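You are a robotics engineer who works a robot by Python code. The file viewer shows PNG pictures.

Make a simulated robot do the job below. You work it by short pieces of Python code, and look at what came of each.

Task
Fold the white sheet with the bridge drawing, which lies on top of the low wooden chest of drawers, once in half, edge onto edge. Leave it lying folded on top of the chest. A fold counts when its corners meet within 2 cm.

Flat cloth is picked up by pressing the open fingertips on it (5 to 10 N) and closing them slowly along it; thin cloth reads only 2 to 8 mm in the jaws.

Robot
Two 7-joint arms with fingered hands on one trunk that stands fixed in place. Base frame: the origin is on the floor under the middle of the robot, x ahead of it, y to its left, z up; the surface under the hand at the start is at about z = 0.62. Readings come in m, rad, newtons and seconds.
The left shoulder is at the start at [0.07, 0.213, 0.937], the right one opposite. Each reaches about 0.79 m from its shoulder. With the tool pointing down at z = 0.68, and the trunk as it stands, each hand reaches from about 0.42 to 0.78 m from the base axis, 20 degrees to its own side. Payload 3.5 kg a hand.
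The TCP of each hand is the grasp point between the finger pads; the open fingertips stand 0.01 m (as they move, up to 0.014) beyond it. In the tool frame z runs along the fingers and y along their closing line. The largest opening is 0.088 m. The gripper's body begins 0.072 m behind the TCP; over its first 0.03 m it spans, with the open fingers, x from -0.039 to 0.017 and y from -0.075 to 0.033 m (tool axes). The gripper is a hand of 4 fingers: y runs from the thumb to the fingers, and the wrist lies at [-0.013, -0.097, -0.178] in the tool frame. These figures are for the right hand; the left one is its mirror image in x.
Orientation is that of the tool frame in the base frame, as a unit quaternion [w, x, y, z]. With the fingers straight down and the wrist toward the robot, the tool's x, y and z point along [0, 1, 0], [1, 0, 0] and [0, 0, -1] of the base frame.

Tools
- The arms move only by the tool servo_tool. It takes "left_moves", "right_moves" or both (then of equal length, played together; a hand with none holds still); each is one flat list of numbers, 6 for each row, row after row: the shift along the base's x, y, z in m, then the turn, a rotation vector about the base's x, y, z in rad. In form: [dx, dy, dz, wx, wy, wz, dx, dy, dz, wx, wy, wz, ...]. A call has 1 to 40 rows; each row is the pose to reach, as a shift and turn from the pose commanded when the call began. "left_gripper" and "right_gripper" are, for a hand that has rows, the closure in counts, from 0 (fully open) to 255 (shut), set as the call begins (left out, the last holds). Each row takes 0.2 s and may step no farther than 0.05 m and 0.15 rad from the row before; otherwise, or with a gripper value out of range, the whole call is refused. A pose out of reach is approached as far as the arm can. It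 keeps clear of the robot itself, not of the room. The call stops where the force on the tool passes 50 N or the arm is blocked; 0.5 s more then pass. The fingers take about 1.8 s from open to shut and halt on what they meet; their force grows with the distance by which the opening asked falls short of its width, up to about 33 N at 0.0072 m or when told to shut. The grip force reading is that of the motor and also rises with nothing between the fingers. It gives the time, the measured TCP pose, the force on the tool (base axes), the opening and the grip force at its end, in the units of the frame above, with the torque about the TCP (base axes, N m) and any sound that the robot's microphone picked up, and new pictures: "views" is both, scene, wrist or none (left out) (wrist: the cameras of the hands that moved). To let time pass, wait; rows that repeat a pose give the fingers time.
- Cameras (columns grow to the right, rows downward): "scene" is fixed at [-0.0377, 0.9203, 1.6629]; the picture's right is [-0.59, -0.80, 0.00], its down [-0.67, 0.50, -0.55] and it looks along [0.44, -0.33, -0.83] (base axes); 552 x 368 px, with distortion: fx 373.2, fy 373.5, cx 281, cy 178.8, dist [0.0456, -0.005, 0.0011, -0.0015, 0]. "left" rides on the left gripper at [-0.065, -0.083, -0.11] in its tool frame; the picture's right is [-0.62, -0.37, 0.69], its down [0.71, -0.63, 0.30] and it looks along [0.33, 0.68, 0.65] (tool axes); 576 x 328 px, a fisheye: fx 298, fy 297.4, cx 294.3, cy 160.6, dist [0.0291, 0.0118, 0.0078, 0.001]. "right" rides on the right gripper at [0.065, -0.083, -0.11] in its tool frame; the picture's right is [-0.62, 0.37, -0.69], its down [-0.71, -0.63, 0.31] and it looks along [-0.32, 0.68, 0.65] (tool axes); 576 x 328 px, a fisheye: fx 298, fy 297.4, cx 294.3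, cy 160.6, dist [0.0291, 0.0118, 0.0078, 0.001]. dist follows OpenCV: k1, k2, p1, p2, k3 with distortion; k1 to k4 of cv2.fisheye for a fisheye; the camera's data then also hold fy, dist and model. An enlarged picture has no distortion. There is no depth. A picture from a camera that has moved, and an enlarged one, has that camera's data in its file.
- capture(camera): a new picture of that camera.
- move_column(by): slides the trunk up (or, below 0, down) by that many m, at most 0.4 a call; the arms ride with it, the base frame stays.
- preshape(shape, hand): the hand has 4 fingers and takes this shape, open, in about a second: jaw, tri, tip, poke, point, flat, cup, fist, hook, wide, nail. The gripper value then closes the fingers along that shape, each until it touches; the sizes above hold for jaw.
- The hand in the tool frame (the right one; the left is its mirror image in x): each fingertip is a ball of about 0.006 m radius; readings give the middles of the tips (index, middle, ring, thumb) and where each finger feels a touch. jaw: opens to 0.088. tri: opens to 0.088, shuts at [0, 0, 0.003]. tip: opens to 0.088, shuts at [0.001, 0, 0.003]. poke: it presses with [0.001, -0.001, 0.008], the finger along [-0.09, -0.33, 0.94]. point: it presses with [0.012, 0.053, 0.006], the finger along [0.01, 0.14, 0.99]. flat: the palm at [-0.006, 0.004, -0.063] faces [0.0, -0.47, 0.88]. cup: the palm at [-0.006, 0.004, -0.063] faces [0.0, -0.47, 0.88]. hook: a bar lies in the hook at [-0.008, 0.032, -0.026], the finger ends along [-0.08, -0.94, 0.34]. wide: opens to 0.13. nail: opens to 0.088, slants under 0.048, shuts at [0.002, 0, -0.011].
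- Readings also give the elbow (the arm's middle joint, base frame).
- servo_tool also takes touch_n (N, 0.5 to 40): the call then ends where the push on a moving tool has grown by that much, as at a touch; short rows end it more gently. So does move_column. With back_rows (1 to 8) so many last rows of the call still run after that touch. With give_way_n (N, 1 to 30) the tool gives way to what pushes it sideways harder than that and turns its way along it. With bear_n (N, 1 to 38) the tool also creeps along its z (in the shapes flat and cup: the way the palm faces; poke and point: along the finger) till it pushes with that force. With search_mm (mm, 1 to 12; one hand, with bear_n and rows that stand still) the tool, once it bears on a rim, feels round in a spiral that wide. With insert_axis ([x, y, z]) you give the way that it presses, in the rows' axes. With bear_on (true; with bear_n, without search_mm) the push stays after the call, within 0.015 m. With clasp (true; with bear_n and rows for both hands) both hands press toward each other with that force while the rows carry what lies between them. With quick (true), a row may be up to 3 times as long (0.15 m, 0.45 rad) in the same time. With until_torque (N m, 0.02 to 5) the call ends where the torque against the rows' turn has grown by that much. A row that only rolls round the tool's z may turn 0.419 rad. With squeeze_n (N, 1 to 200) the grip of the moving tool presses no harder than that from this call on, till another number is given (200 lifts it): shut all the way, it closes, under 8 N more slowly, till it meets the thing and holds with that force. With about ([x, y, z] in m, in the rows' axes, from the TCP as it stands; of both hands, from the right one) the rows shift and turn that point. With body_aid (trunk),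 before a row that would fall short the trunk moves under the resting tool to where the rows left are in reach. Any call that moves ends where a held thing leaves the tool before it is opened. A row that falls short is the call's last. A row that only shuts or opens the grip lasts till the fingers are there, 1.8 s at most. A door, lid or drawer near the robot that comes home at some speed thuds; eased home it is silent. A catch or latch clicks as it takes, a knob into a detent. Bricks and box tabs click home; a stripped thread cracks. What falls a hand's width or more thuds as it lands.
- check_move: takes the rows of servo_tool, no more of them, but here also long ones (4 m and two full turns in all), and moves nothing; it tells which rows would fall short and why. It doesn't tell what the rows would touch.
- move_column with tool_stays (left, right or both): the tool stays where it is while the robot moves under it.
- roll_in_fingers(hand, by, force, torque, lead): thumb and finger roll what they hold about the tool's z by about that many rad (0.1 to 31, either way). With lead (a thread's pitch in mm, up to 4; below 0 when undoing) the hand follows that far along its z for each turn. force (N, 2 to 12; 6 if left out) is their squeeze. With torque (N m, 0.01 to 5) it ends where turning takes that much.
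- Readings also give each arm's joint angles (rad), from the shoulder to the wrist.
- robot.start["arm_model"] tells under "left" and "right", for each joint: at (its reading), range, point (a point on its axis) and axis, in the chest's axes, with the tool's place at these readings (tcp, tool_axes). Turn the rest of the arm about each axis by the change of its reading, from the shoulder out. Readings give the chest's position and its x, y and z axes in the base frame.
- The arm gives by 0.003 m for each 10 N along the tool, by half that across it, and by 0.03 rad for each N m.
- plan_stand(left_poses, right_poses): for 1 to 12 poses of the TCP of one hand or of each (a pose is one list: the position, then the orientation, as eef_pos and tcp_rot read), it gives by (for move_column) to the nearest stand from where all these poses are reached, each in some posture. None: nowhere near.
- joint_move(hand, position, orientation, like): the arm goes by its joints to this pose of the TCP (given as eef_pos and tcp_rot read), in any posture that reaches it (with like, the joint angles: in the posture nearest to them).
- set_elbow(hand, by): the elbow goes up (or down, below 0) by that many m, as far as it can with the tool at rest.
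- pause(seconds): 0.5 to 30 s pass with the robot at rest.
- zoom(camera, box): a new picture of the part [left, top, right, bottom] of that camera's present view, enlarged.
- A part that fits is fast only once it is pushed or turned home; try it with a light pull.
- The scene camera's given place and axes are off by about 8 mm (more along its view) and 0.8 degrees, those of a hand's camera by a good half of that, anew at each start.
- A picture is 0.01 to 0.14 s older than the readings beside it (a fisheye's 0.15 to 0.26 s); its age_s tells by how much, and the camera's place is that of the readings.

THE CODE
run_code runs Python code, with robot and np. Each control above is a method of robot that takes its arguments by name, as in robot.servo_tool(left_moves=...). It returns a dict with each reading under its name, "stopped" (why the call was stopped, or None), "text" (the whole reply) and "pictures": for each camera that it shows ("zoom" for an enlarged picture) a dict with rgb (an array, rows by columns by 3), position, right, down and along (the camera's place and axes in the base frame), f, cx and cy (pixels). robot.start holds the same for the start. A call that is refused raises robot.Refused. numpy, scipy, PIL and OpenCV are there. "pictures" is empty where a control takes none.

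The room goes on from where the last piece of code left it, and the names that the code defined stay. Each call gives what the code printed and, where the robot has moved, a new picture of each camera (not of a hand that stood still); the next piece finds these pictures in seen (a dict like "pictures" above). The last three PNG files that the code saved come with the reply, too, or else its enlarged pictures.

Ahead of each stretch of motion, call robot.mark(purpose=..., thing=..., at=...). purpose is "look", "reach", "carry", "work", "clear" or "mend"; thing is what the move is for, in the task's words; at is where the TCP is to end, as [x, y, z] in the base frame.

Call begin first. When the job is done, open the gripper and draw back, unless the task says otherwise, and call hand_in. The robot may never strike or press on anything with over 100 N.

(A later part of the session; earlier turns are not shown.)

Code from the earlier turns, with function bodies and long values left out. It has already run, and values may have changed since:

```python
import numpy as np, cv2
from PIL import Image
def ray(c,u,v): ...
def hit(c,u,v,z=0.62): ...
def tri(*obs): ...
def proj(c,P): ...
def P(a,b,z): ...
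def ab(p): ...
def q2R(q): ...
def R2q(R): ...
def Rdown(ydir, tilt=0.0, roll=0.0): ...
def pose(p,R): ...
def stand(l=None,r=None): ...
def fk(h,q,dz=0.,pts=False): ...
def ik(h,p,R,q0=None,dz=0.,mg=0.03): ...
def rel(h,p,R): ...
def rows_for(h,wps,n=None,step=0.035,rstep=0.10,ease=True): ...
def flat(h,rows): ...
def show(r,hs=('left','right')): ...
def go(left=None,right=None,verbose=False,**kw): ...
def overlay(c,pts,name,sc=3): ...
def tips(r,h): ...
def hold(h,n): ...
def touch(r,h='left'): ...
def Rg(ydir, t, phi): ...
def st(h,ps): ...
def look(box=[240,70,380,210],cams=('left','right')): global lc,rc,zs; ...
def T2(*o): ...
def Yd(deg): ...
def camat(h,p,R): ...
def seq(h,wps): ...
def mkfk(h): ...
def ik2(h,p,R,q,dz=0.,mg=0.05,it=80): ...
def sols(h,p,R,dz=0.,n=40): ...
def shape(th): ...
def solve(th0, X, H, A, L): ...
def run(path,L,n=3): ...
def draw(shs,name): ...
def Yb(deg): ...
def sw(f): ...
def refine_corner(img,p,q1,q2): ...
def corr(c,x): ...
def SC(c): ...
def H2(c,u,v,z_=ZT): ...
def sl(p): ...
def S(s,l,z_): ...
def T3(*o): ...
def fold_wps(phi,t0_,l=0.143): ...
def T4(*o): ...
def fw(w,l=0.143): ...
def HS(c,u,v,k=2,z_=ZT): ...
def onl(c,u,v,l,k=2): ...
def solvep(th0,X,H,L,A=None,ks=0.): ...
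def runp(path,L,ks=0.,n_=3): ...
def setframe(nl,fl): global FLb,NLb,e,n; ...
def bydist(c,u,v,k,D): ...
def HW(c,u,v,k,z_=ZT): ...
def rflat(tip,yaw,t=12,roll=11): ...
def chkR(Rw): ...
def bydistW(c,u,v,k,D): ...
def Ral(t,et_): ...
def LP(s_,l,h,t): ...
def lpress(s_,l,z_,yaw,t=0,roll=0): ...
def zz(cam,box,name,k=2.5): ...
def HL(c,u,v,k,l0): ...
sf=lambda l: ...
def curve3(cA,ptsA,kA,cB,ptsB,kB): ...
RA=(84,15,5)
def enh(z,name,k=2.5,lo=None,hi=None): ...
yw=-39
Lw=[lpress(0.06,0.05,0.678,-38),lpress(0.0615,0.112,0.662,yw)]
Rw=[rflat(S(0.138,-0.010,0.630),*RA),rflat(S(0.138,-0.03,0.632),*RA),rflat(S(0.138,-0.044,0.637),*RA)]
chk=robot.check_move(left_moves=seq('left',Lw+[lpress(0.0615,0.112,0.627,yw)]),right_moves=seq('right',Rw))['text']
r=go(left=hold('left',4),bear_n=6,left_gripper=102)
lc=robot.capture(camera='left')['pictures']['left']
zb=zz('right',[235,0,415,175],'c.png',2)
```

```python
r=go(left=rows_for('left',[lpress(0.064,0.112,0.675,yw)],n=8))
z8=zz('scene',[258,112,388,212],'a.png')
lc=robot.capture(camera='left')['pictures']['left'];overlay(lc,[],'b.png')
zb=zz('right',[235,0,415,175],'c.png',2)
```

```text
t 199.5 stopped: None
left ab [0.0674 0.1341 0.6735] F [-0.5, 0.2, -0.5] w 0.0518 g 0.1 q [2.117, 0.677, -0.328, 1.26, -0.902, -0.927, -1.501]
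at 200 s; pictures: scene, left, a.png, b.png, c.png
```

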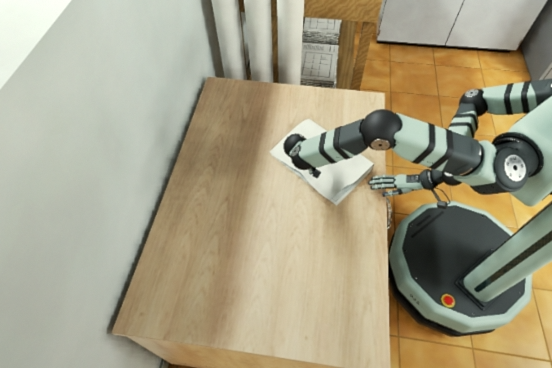

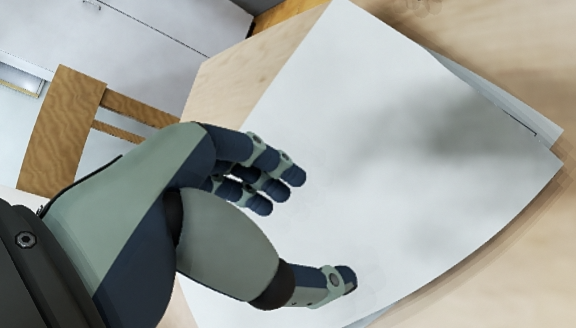

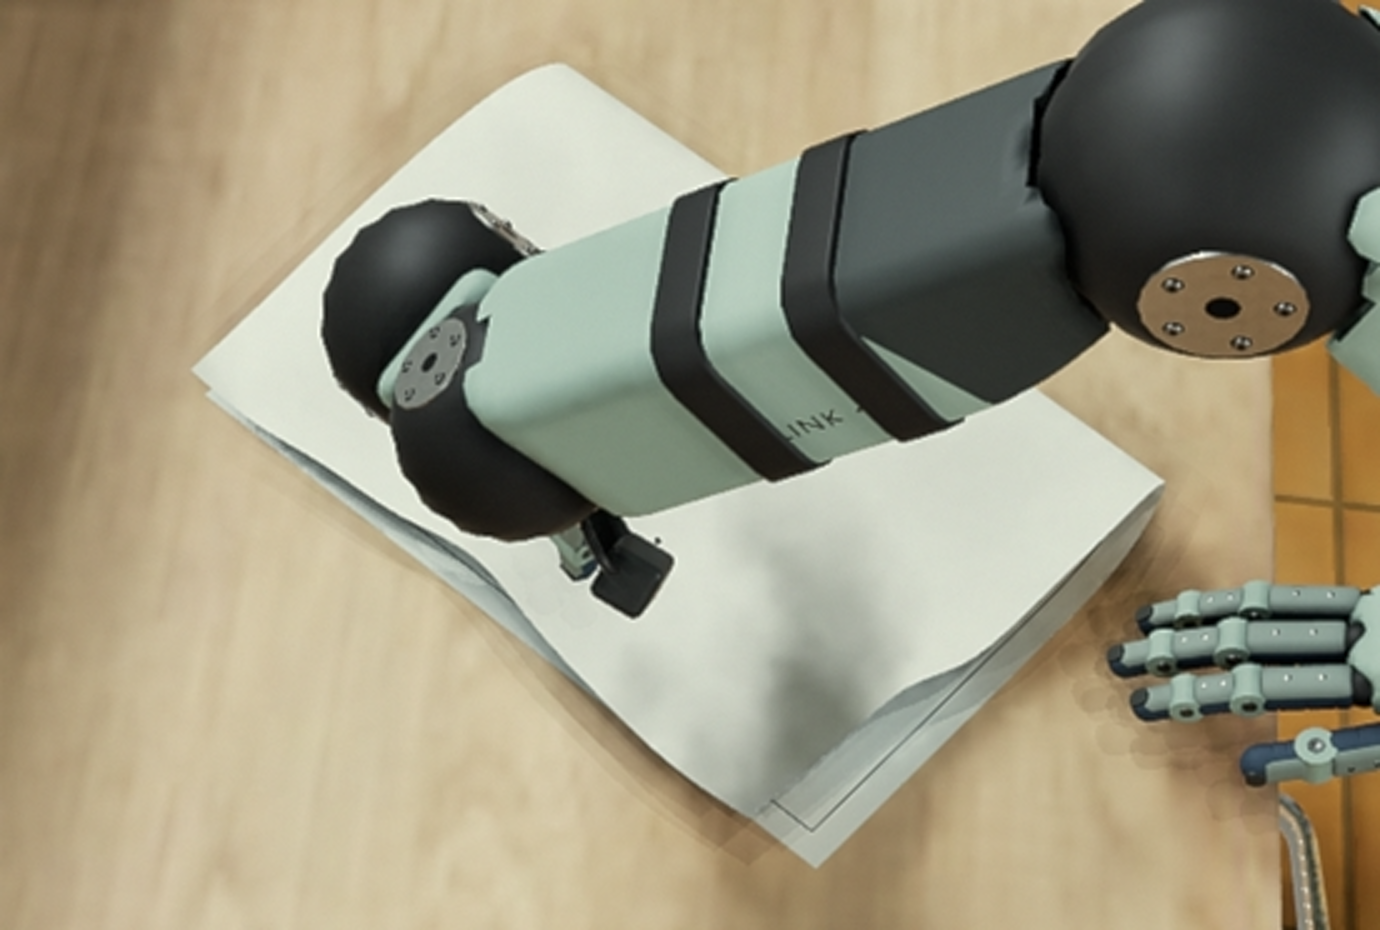

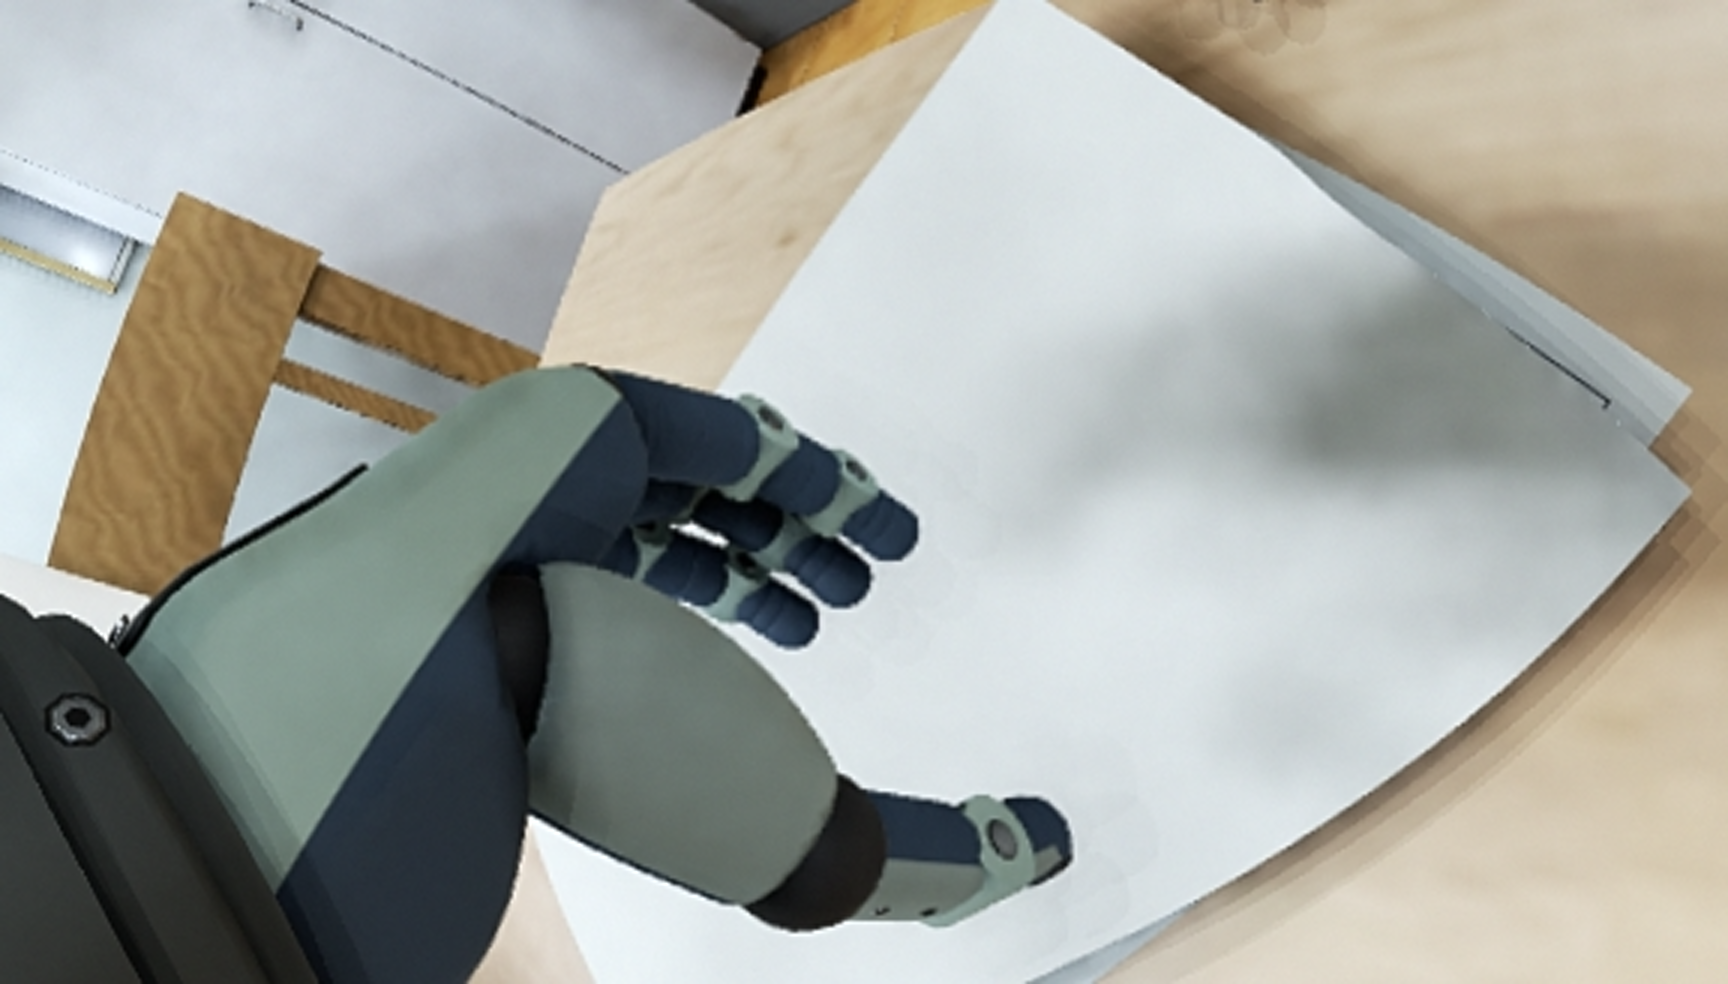

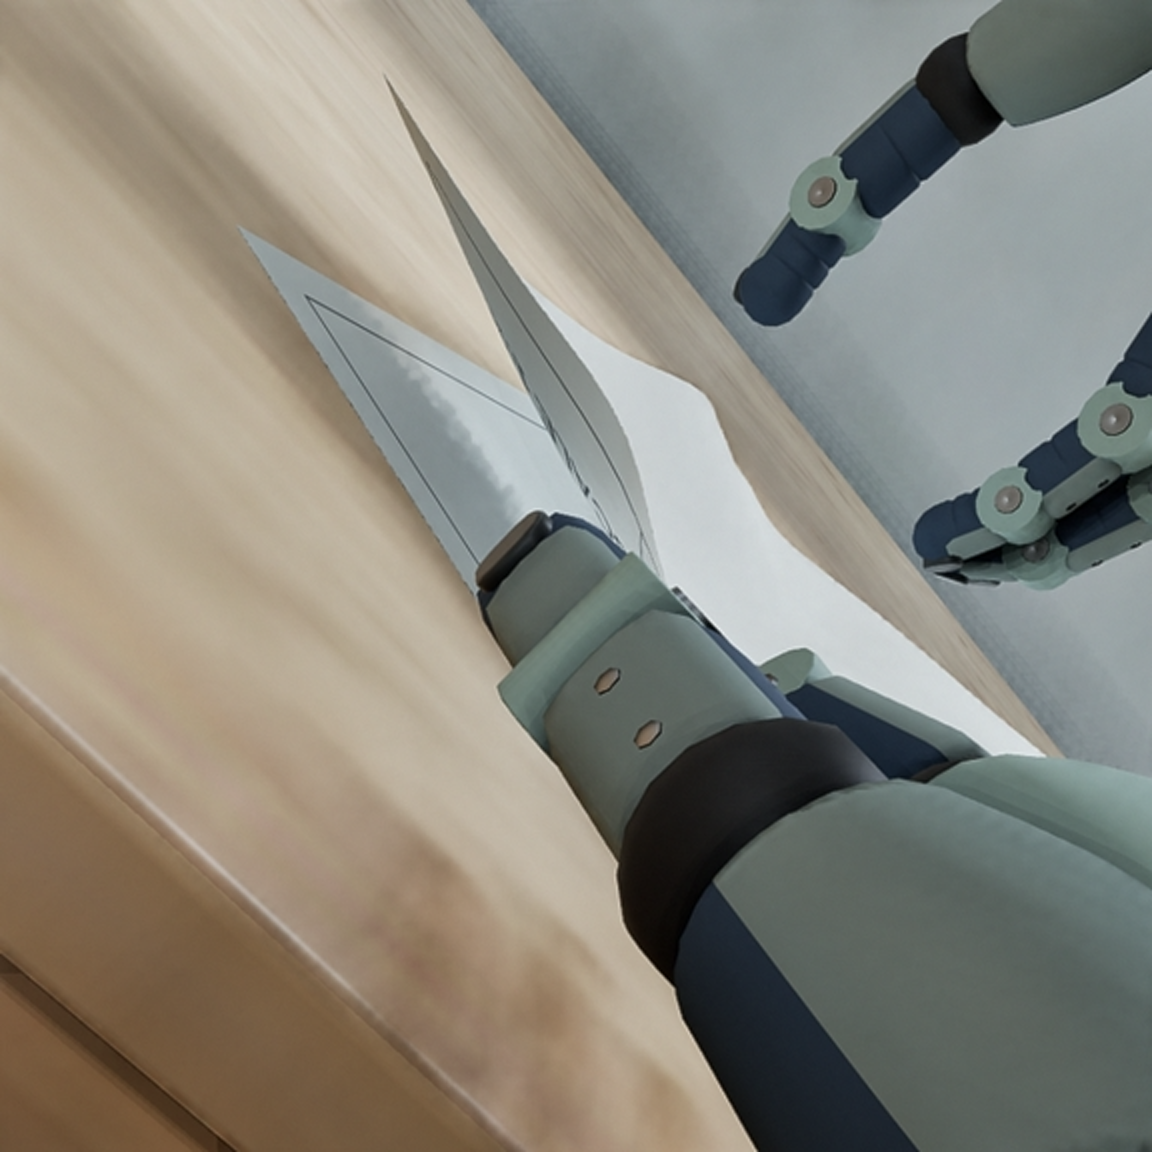

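```python
zl=zz('left',[240,0,576,328],'c.png',2)
def enh2(z,name,k,roi):
    g=cv2.GaussianBlur(z['rgb'].astype(np.float32).mean(2),(0,0),1.5)
    x0,y0,x1,y1=[int(t/k) for t in roi]
    lo,hi=np.percentile(g[y0:y1,x0:x1],[2,99.5]);lo-=4;hi+=4
    im=np.clip((g-lo)/(hi-lo),0,1)*255
    Image.fromarray(cv2.resize(im.astype(np.uint8),None,fx=k,fy=k,interpolation=cv2.INTER_CUBIC)).save(name)
enh2(zb,'a.png',2,(670,480,740,590))
enh2(zl,'b.png',2,(450,300,850,750))
c8=SC(z8)
A,_=T4((c8,817,868,2.5),(zb,240,227,2));B,eb=T4((c8,752,818,2.5),(zb,383,73,2));print(A,B,eb,B-A)
A,_=T4((lc,1691,390,3),(zb,240,227,2));B,eb=T4((lc,1692,492,3),(zb,383,73,2));print(A,B,eb,B-A)
```

```text
[ 0.0109 -0.0118  0.6198] [-0.0024  0.0095  0.6467] [0.002, 0.002] [-0.0132  0.0213  0.0269]
[ 0.0076 -0.0071  0.6195] [-0.0064  0.0155  0.6468] [0.0018, 0.0018] [-0.014   0.0226  0.0273]
at 200 s; pictures: c.png, a.png, b.png
```

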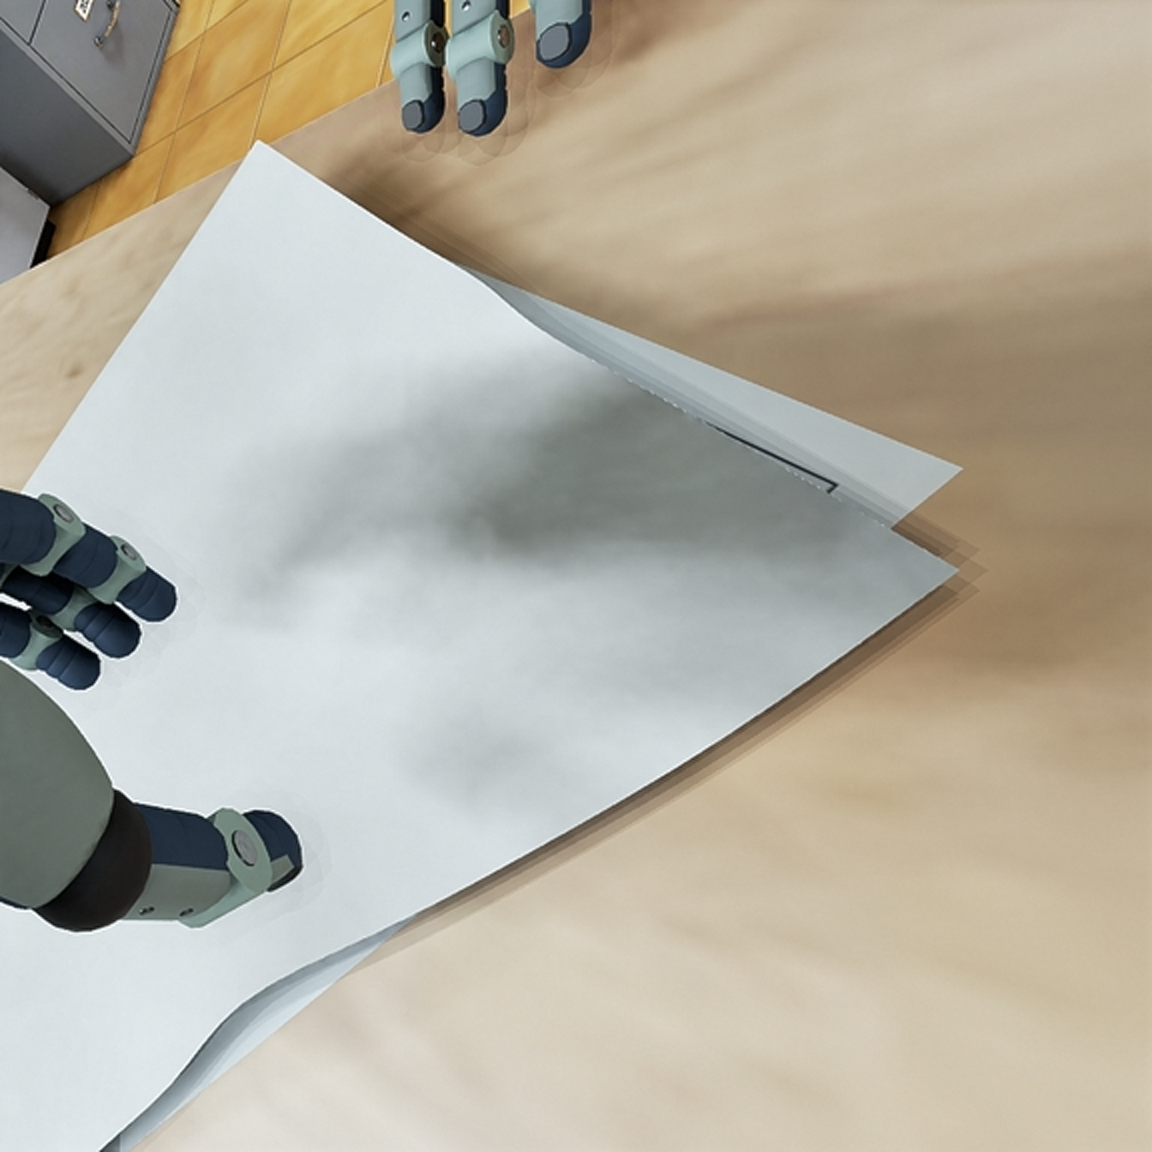

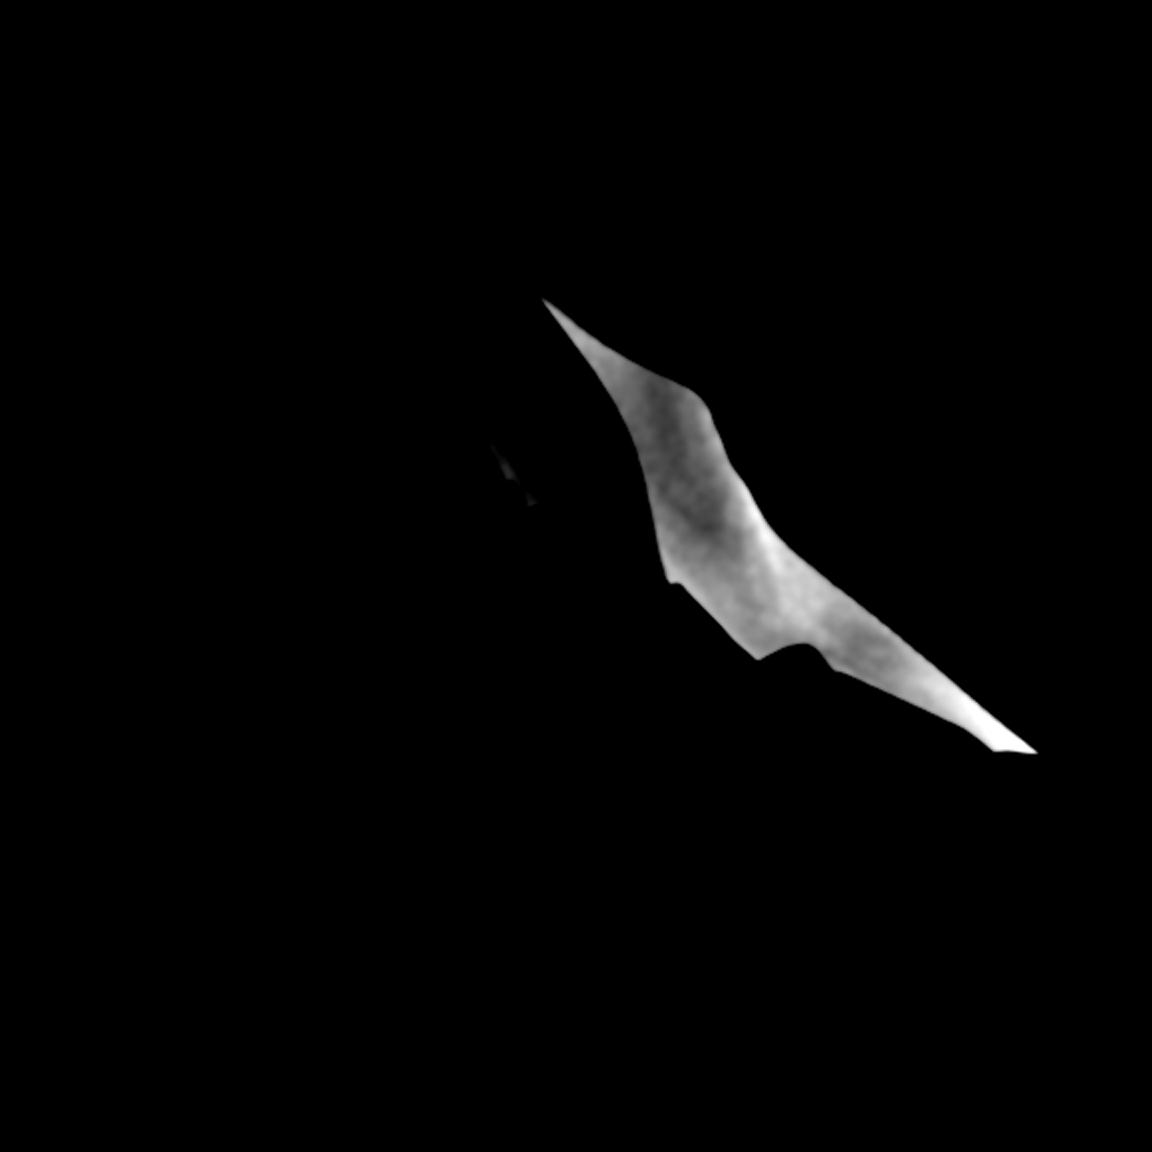

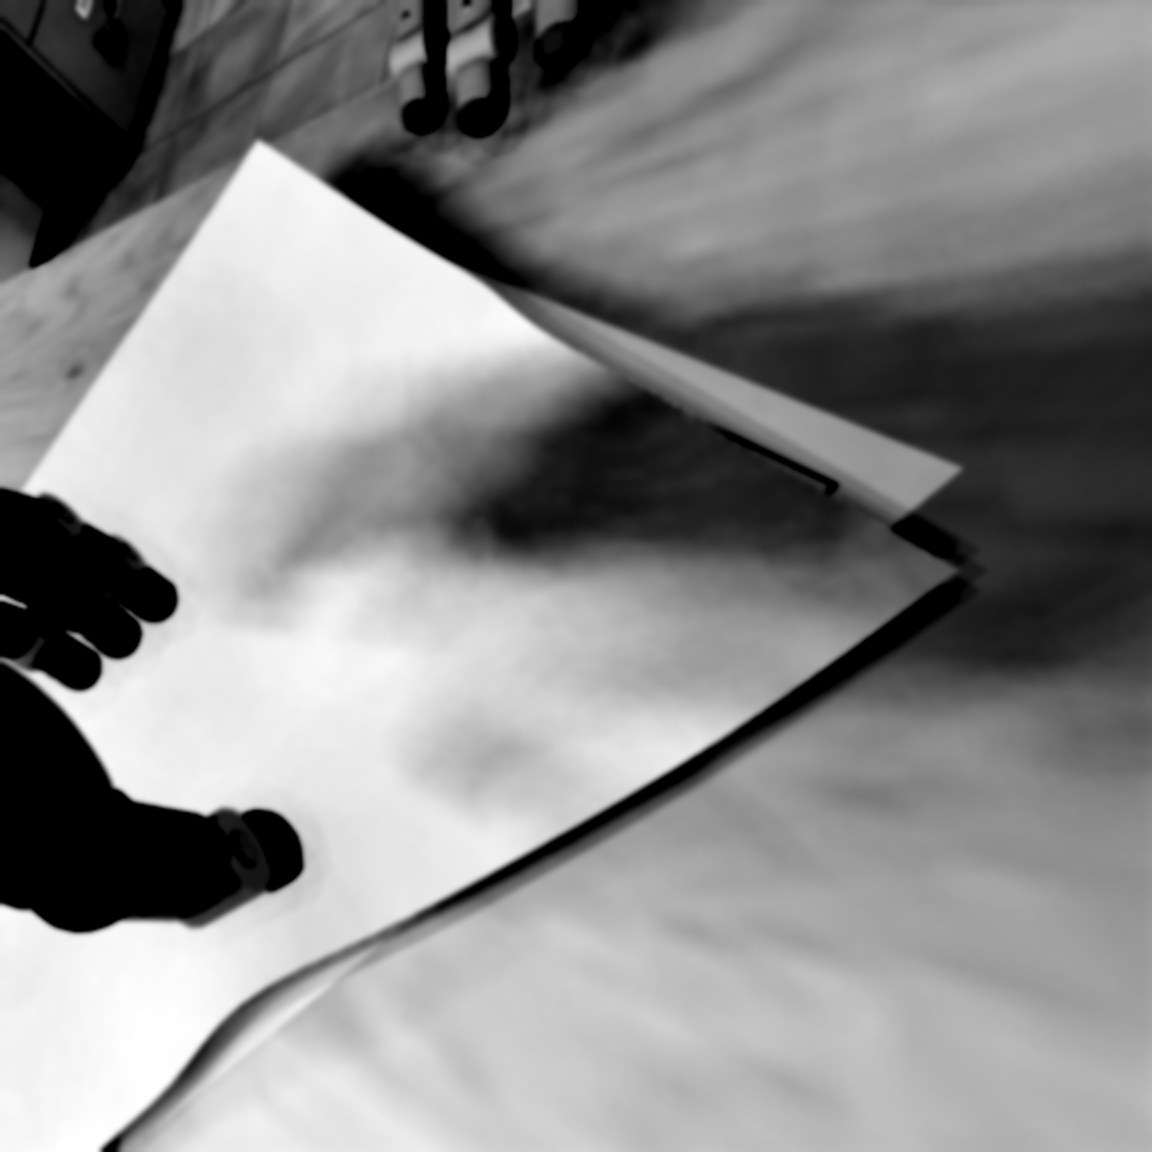

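```python
for p in [(500,525),(480,760),(290,560),(380,440),(600,430)]: print(p,HS(zl,*p,2,0.626),HS(zl,*p,2,0.635))
nL=[(960,570),(890,527),(800,478),(710,428),(630,383),(560,343),(520,312),(480,281),(400,233),(330,188),(259,141)]
nR=[(383,73),(420,135),(460,200),(500,255),(540,308),(580,365),(615,415),(638,460),(650,510),(665,580)]
print('near edge');E2=curve3(zb,nR,2,zl,nL,2)
oL=[(960,570),(850,650),(740,725),(630,795),(520,860),(415,912),(340,948),(290,973),(240,1005),(205,1045),(170,1088),(100,1150)]
oS=[(752,818),(690,778),(630,725),(570,668),(520,605),(490,570),(450,543),(390,510),(330,470),(260,428),(215,388),(192,370)]
print('open edge');E=curve3(zl,oL,2,c8,oS,2.5)
oR=[(383,73),(430,175),(480,290),(525,390)]
print('underside silhouette',[HS(zb,*p,2,0.623) for p in [(545,425),(570,470),(590,505),(620,545)]])
```

```text
(500, 525) [0.0565 0.0401 0.626 ] [0.0517 0.0409 0.635 ]
(480, 760) [0.0236 0.0825 0.626 ] [0.0207 0.0808 0.635 ]
(290, 560) [0.0976 0.0802 0.626 ] [0.0905 0.0787 0.635 ]
(380, 440) [0.0999 0.0387 0.626 ] [0.0926 0.0395 0.635 ]
(600, 430) [0.0541 0.012  0.626 ] [0.0494 0.0144 0.635 ]
near edge
(383, 73) [-0.0031  0.0137  0.6472] [0.0, 0.0]
(420, 135) [0.0103 0.0119 0.6467] [0.0001, 0.0001]
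(460, 200) [0.0242 0.0102 0.6464] [0.0, 0.0]
(500, 255) [0.0364 0.0088 0.6469] [0.0, 0.0]
(540, 308) [0.0479 0.0076 0.6475] [0.0001, 0.0001]
(580, 365) [0.0598 0.0061 0.6478] [0.0001, 0.0001]
(615, 415) [0.0705 0.0039 0.6483] [0.0, 0.0]
(638, 460) [0.079  0.0018 0.6478] [0.0, 0.0]
(650, 510) [ 0.0867 -0.0005  0.6455] [0.0, 0.0]
(665, 580) [ 0.0973 -0.0034  0.6422] [0.0, 0.0]
open edge
(960, 570) [-0.009   0.0165  0.6543] [0.0001, 0.0001]
(850, 650) [-0.007   0.0305  0.6496] [0.0001, 0.0001]
(740, 725) [-0.0054  0.0472  0.6498] [0.0001, 0.0001]
(630, 795) [-0.0025  0.0653  0.6482] [0.0001, 0.0001]
(520, 860) [0.0012 0.0858 0.6471] [0.0002, 0.0002]
(415, 912) [0.0056 0.1063 0.6493] [0.0001, 0.0001]
(340, 948) [0.009  0.1218 0.6522] [0.0, 0.0]
(290, 973) [0.0115 0.1332 0.6535] [0.0, 0.0]
(240, 1005) [0.0154 0.1514 0.6479] [0.0, 0.0]
(205, 1045) [0.0147 0.1647 0.6474] [0.0001, 0.0001]
(170, 1088) [0.014  0.1802 0.6455] [0.0, 0.0]
(100, 1150) [0.0176 0.2173 0.6369] [0.0, 0.0]
underside silhouette [array([0.0325, 0.0804, 0.623 ]), array([0.0448, 0.076 , 0.623 ]), array([0.0539, 0.0731, 0.623 ]), array([0.0634, 0.0751, 0.623 ])]
at 200 s; pictures: none, as the robot has not moved
```

```python
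robot.mark(purpose='mend',thing="bend the dimple near the flap's corner back",at=[float(x) for x in S(0.053,0.047,0.63)])
r=go(left=rows_for('left',[lpress(0.056,0.06,0.670,yw),lpress(0.053,0.047,0.655,yw)],n=5),left_gripper=46)
r=go(left=rows_for('left',[lpress(0.053,0.047,0.624,yw)],n=4,ease=False),touch_n=3)
r=go(left=hold('left',2),bear_n=5)
print([sl(t) for t in tips(r,'left')])
za=zz('right',[235,0,415,175],'a.png',2)
r=go(left=hold('left',5),bear_n=5,left_gripper=118)
print([sl(t) for t in tips(r,'left')])
z8=zz('scene',[258,112,388,212],'b.png')
zb=zz('right',[235,0,415,175],'c.png',2)
```

```text
t 201.0 stopped: None
left ab [0.022  0.0859 0.6492] F [0.2, 0.5, -1.2] w 0.0722 g 0.1 q [2.19, 0.614, -0.569, 1.557, -0.944, -0.745, -1.702]
t 202.8 stopped: stopped in row 4 (left hand): the force on the tool changed by as much as was asked; the commanded pose now lies on the row's line, as far along as the tool got
left ab [0.0229 0.0859 0.6309] F [0.6, 0.3, 1.9] w 0.0728 g 0.1 q [2.122, 0.632, -0.532, 1.527, -0.935, -0.719, -1.716]
t 203.7 stopped: None
left ab [0.0225 0.0859 0.6306] F [-0.1, 0.3, 4.4] w 0.0729 g 0.0 q [2.121, 0.634, -0.532, 1.525, -0.937, -0.719, -1.717]
[array([0.0939, 0.0373, 0.6278]), array([0.0952, 0.0513, 0.628 ]), array([0.0964, 0.0652, 0.6308]), array([0.0092, 0.0506, 0.6272])]
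t 205.3 stopped: None
left ab [0.0231 0.0861 0.6308] F [-0.3, 0.0, 5.2] w 0.0376 g 3.1 q [2.121, 0.632, -0.531, 1.522, -0.935, -0.721, -1.714]
[array([0.0766, 0.0399, 0.6282]), array([0.0805, 0.0528, 0.6282]), array([0.0779, 0.0679, 0.6311]), array([0.0322, 0.0485, 0.629 ])]
at 207 s; pictures: scene, left, a.png, b.png, c.png
```

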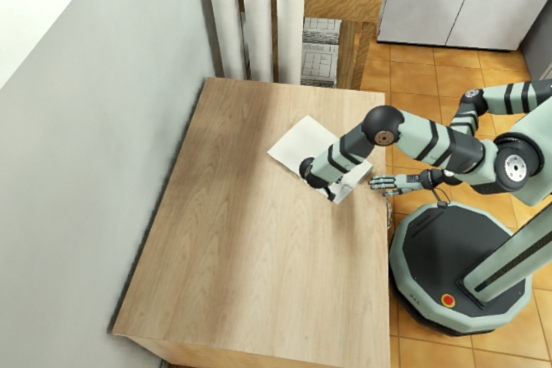

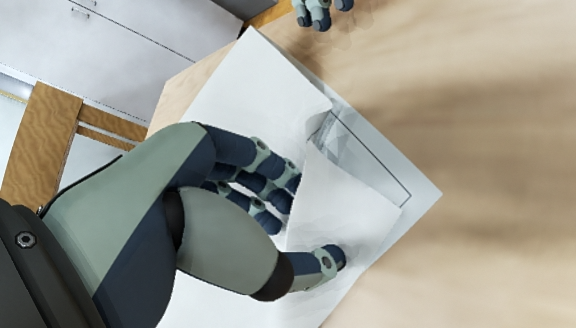

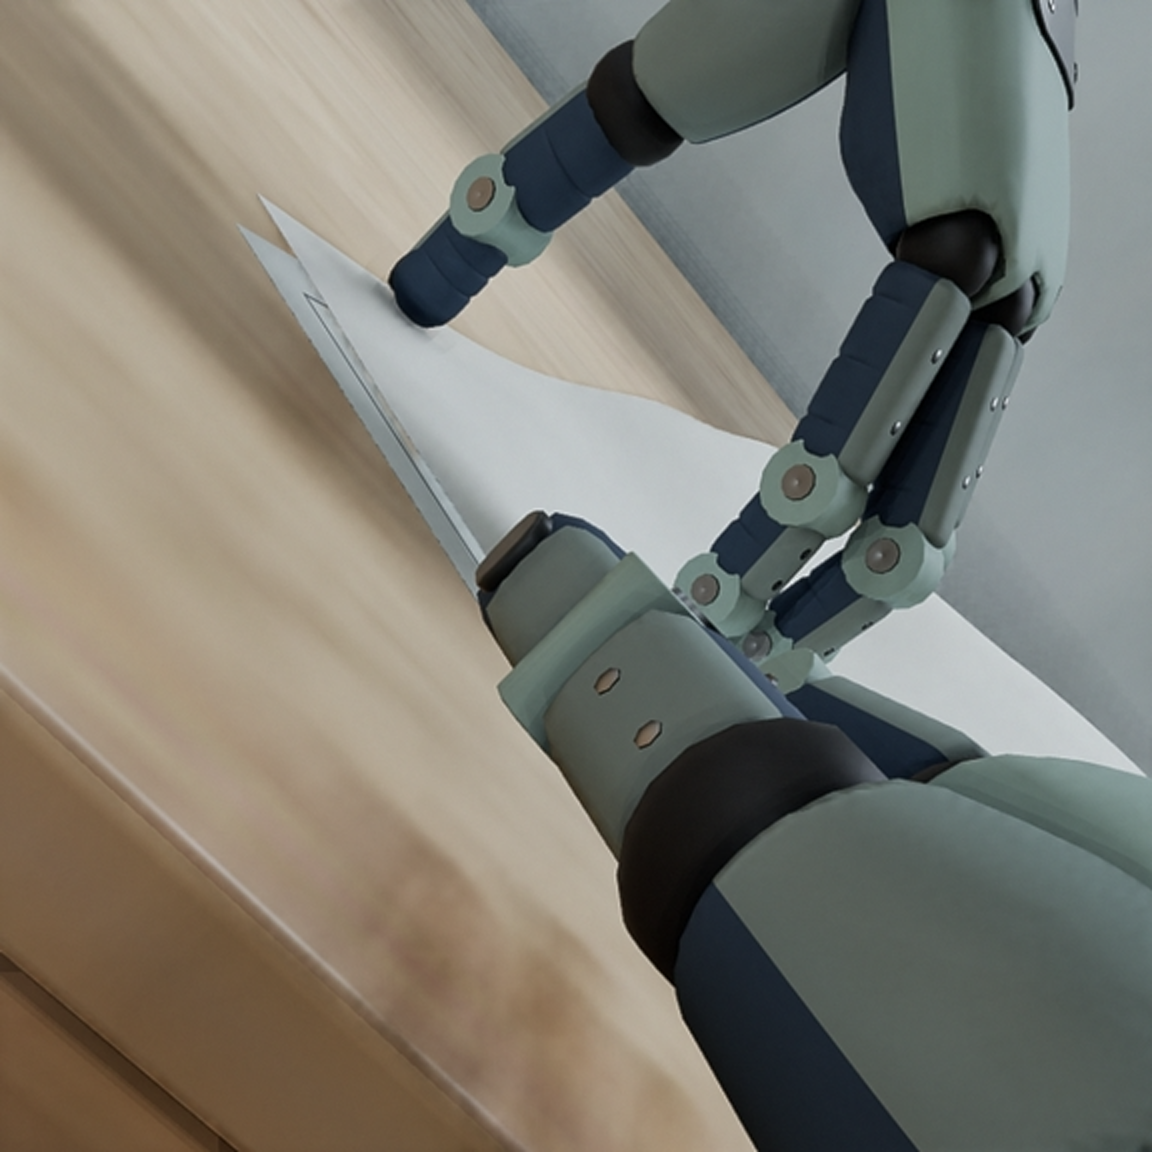

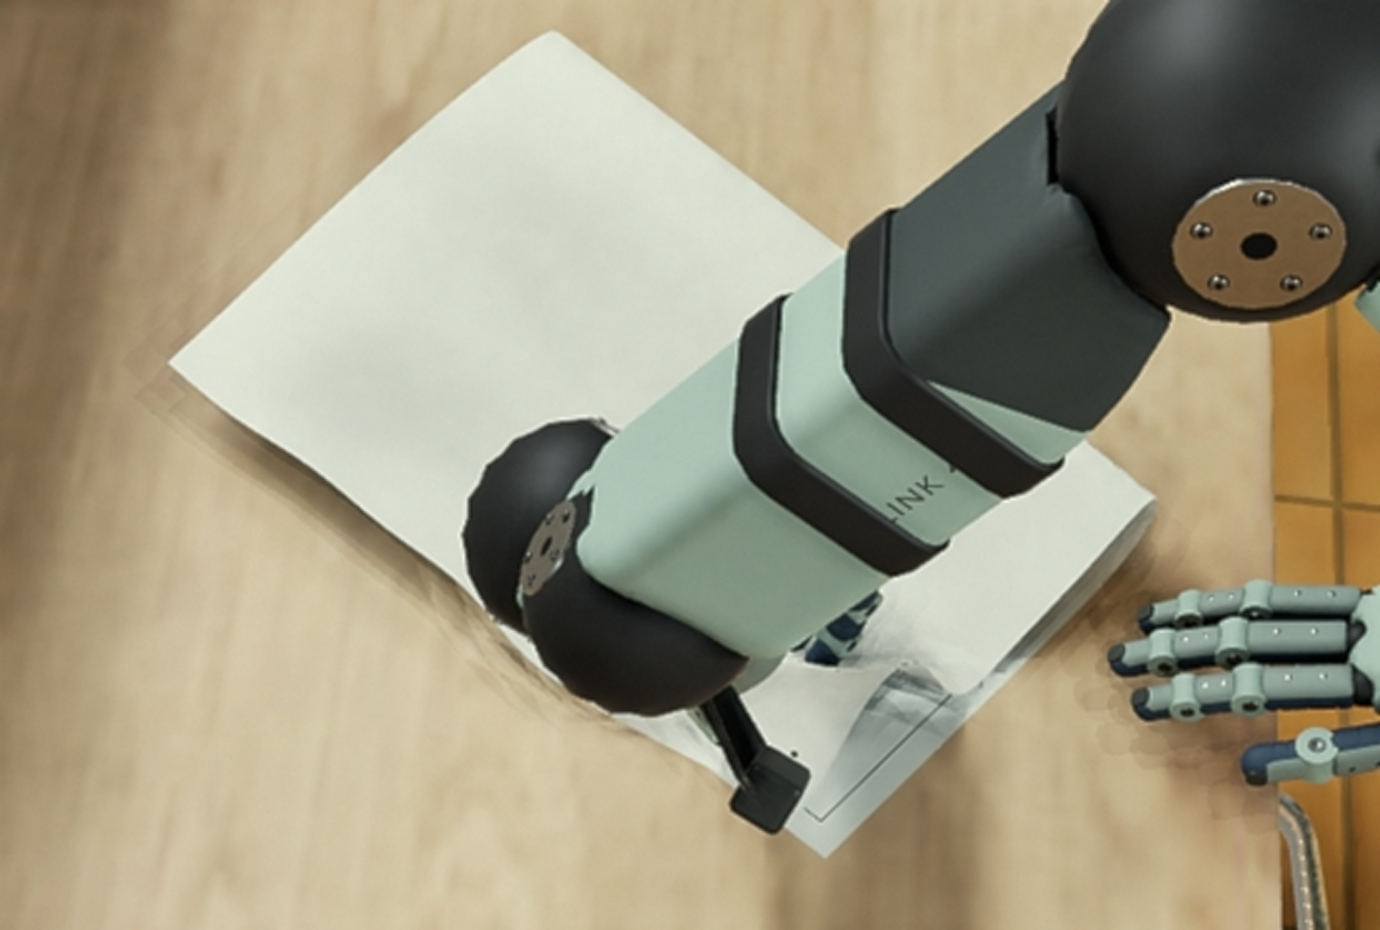

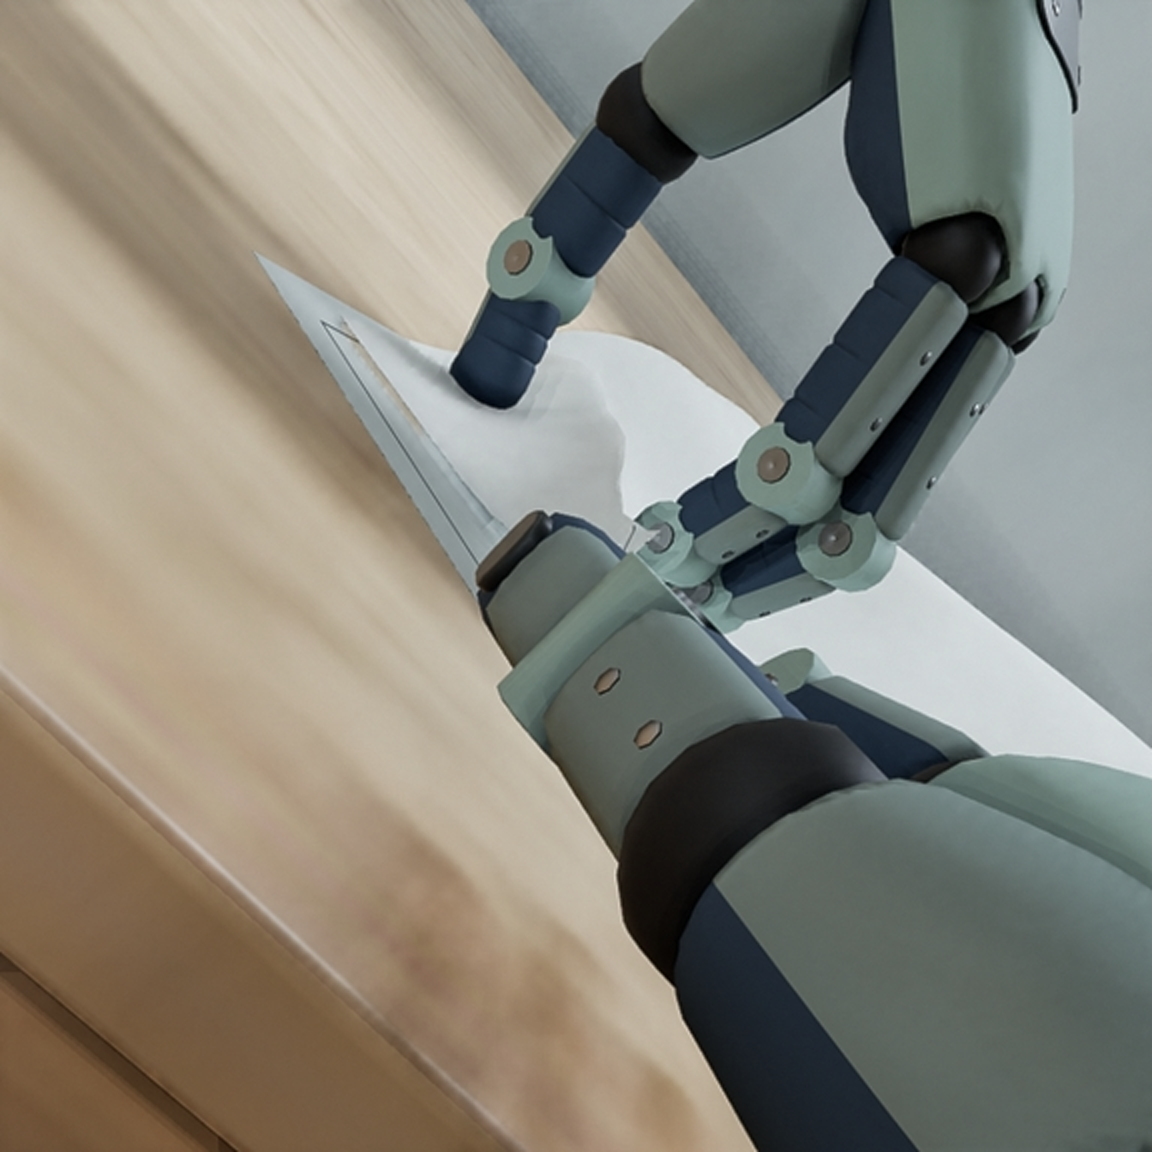

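```python
r=go(left=rows_for('left',[lpress(0.053,0.047,0.655,yw),lpress(0.056,0.06,0.69,yw)],n=9))
z8=zz('scene',[258,112,388,212],'a.png')
zl=zz('left',[240,0,576,328],'b.png',2)
zb=zz('right',[235,0,415,175],'c.png',2)
```

```text
t 208.1 stopped: stopped in row 5 (left hand): the held thing left the tool; the commanded pose is now the measured one
left ab [0.0228 0.0864 0.6484] F [0.3, 0.0, -0.3] w 0.0445 g 0.1 q [2.18, 0.616, -0.564, 1.548, -0.946, -0.744, -1.698]
at 208 s; pictures: scene, left, a.png, b.png, c.png
```

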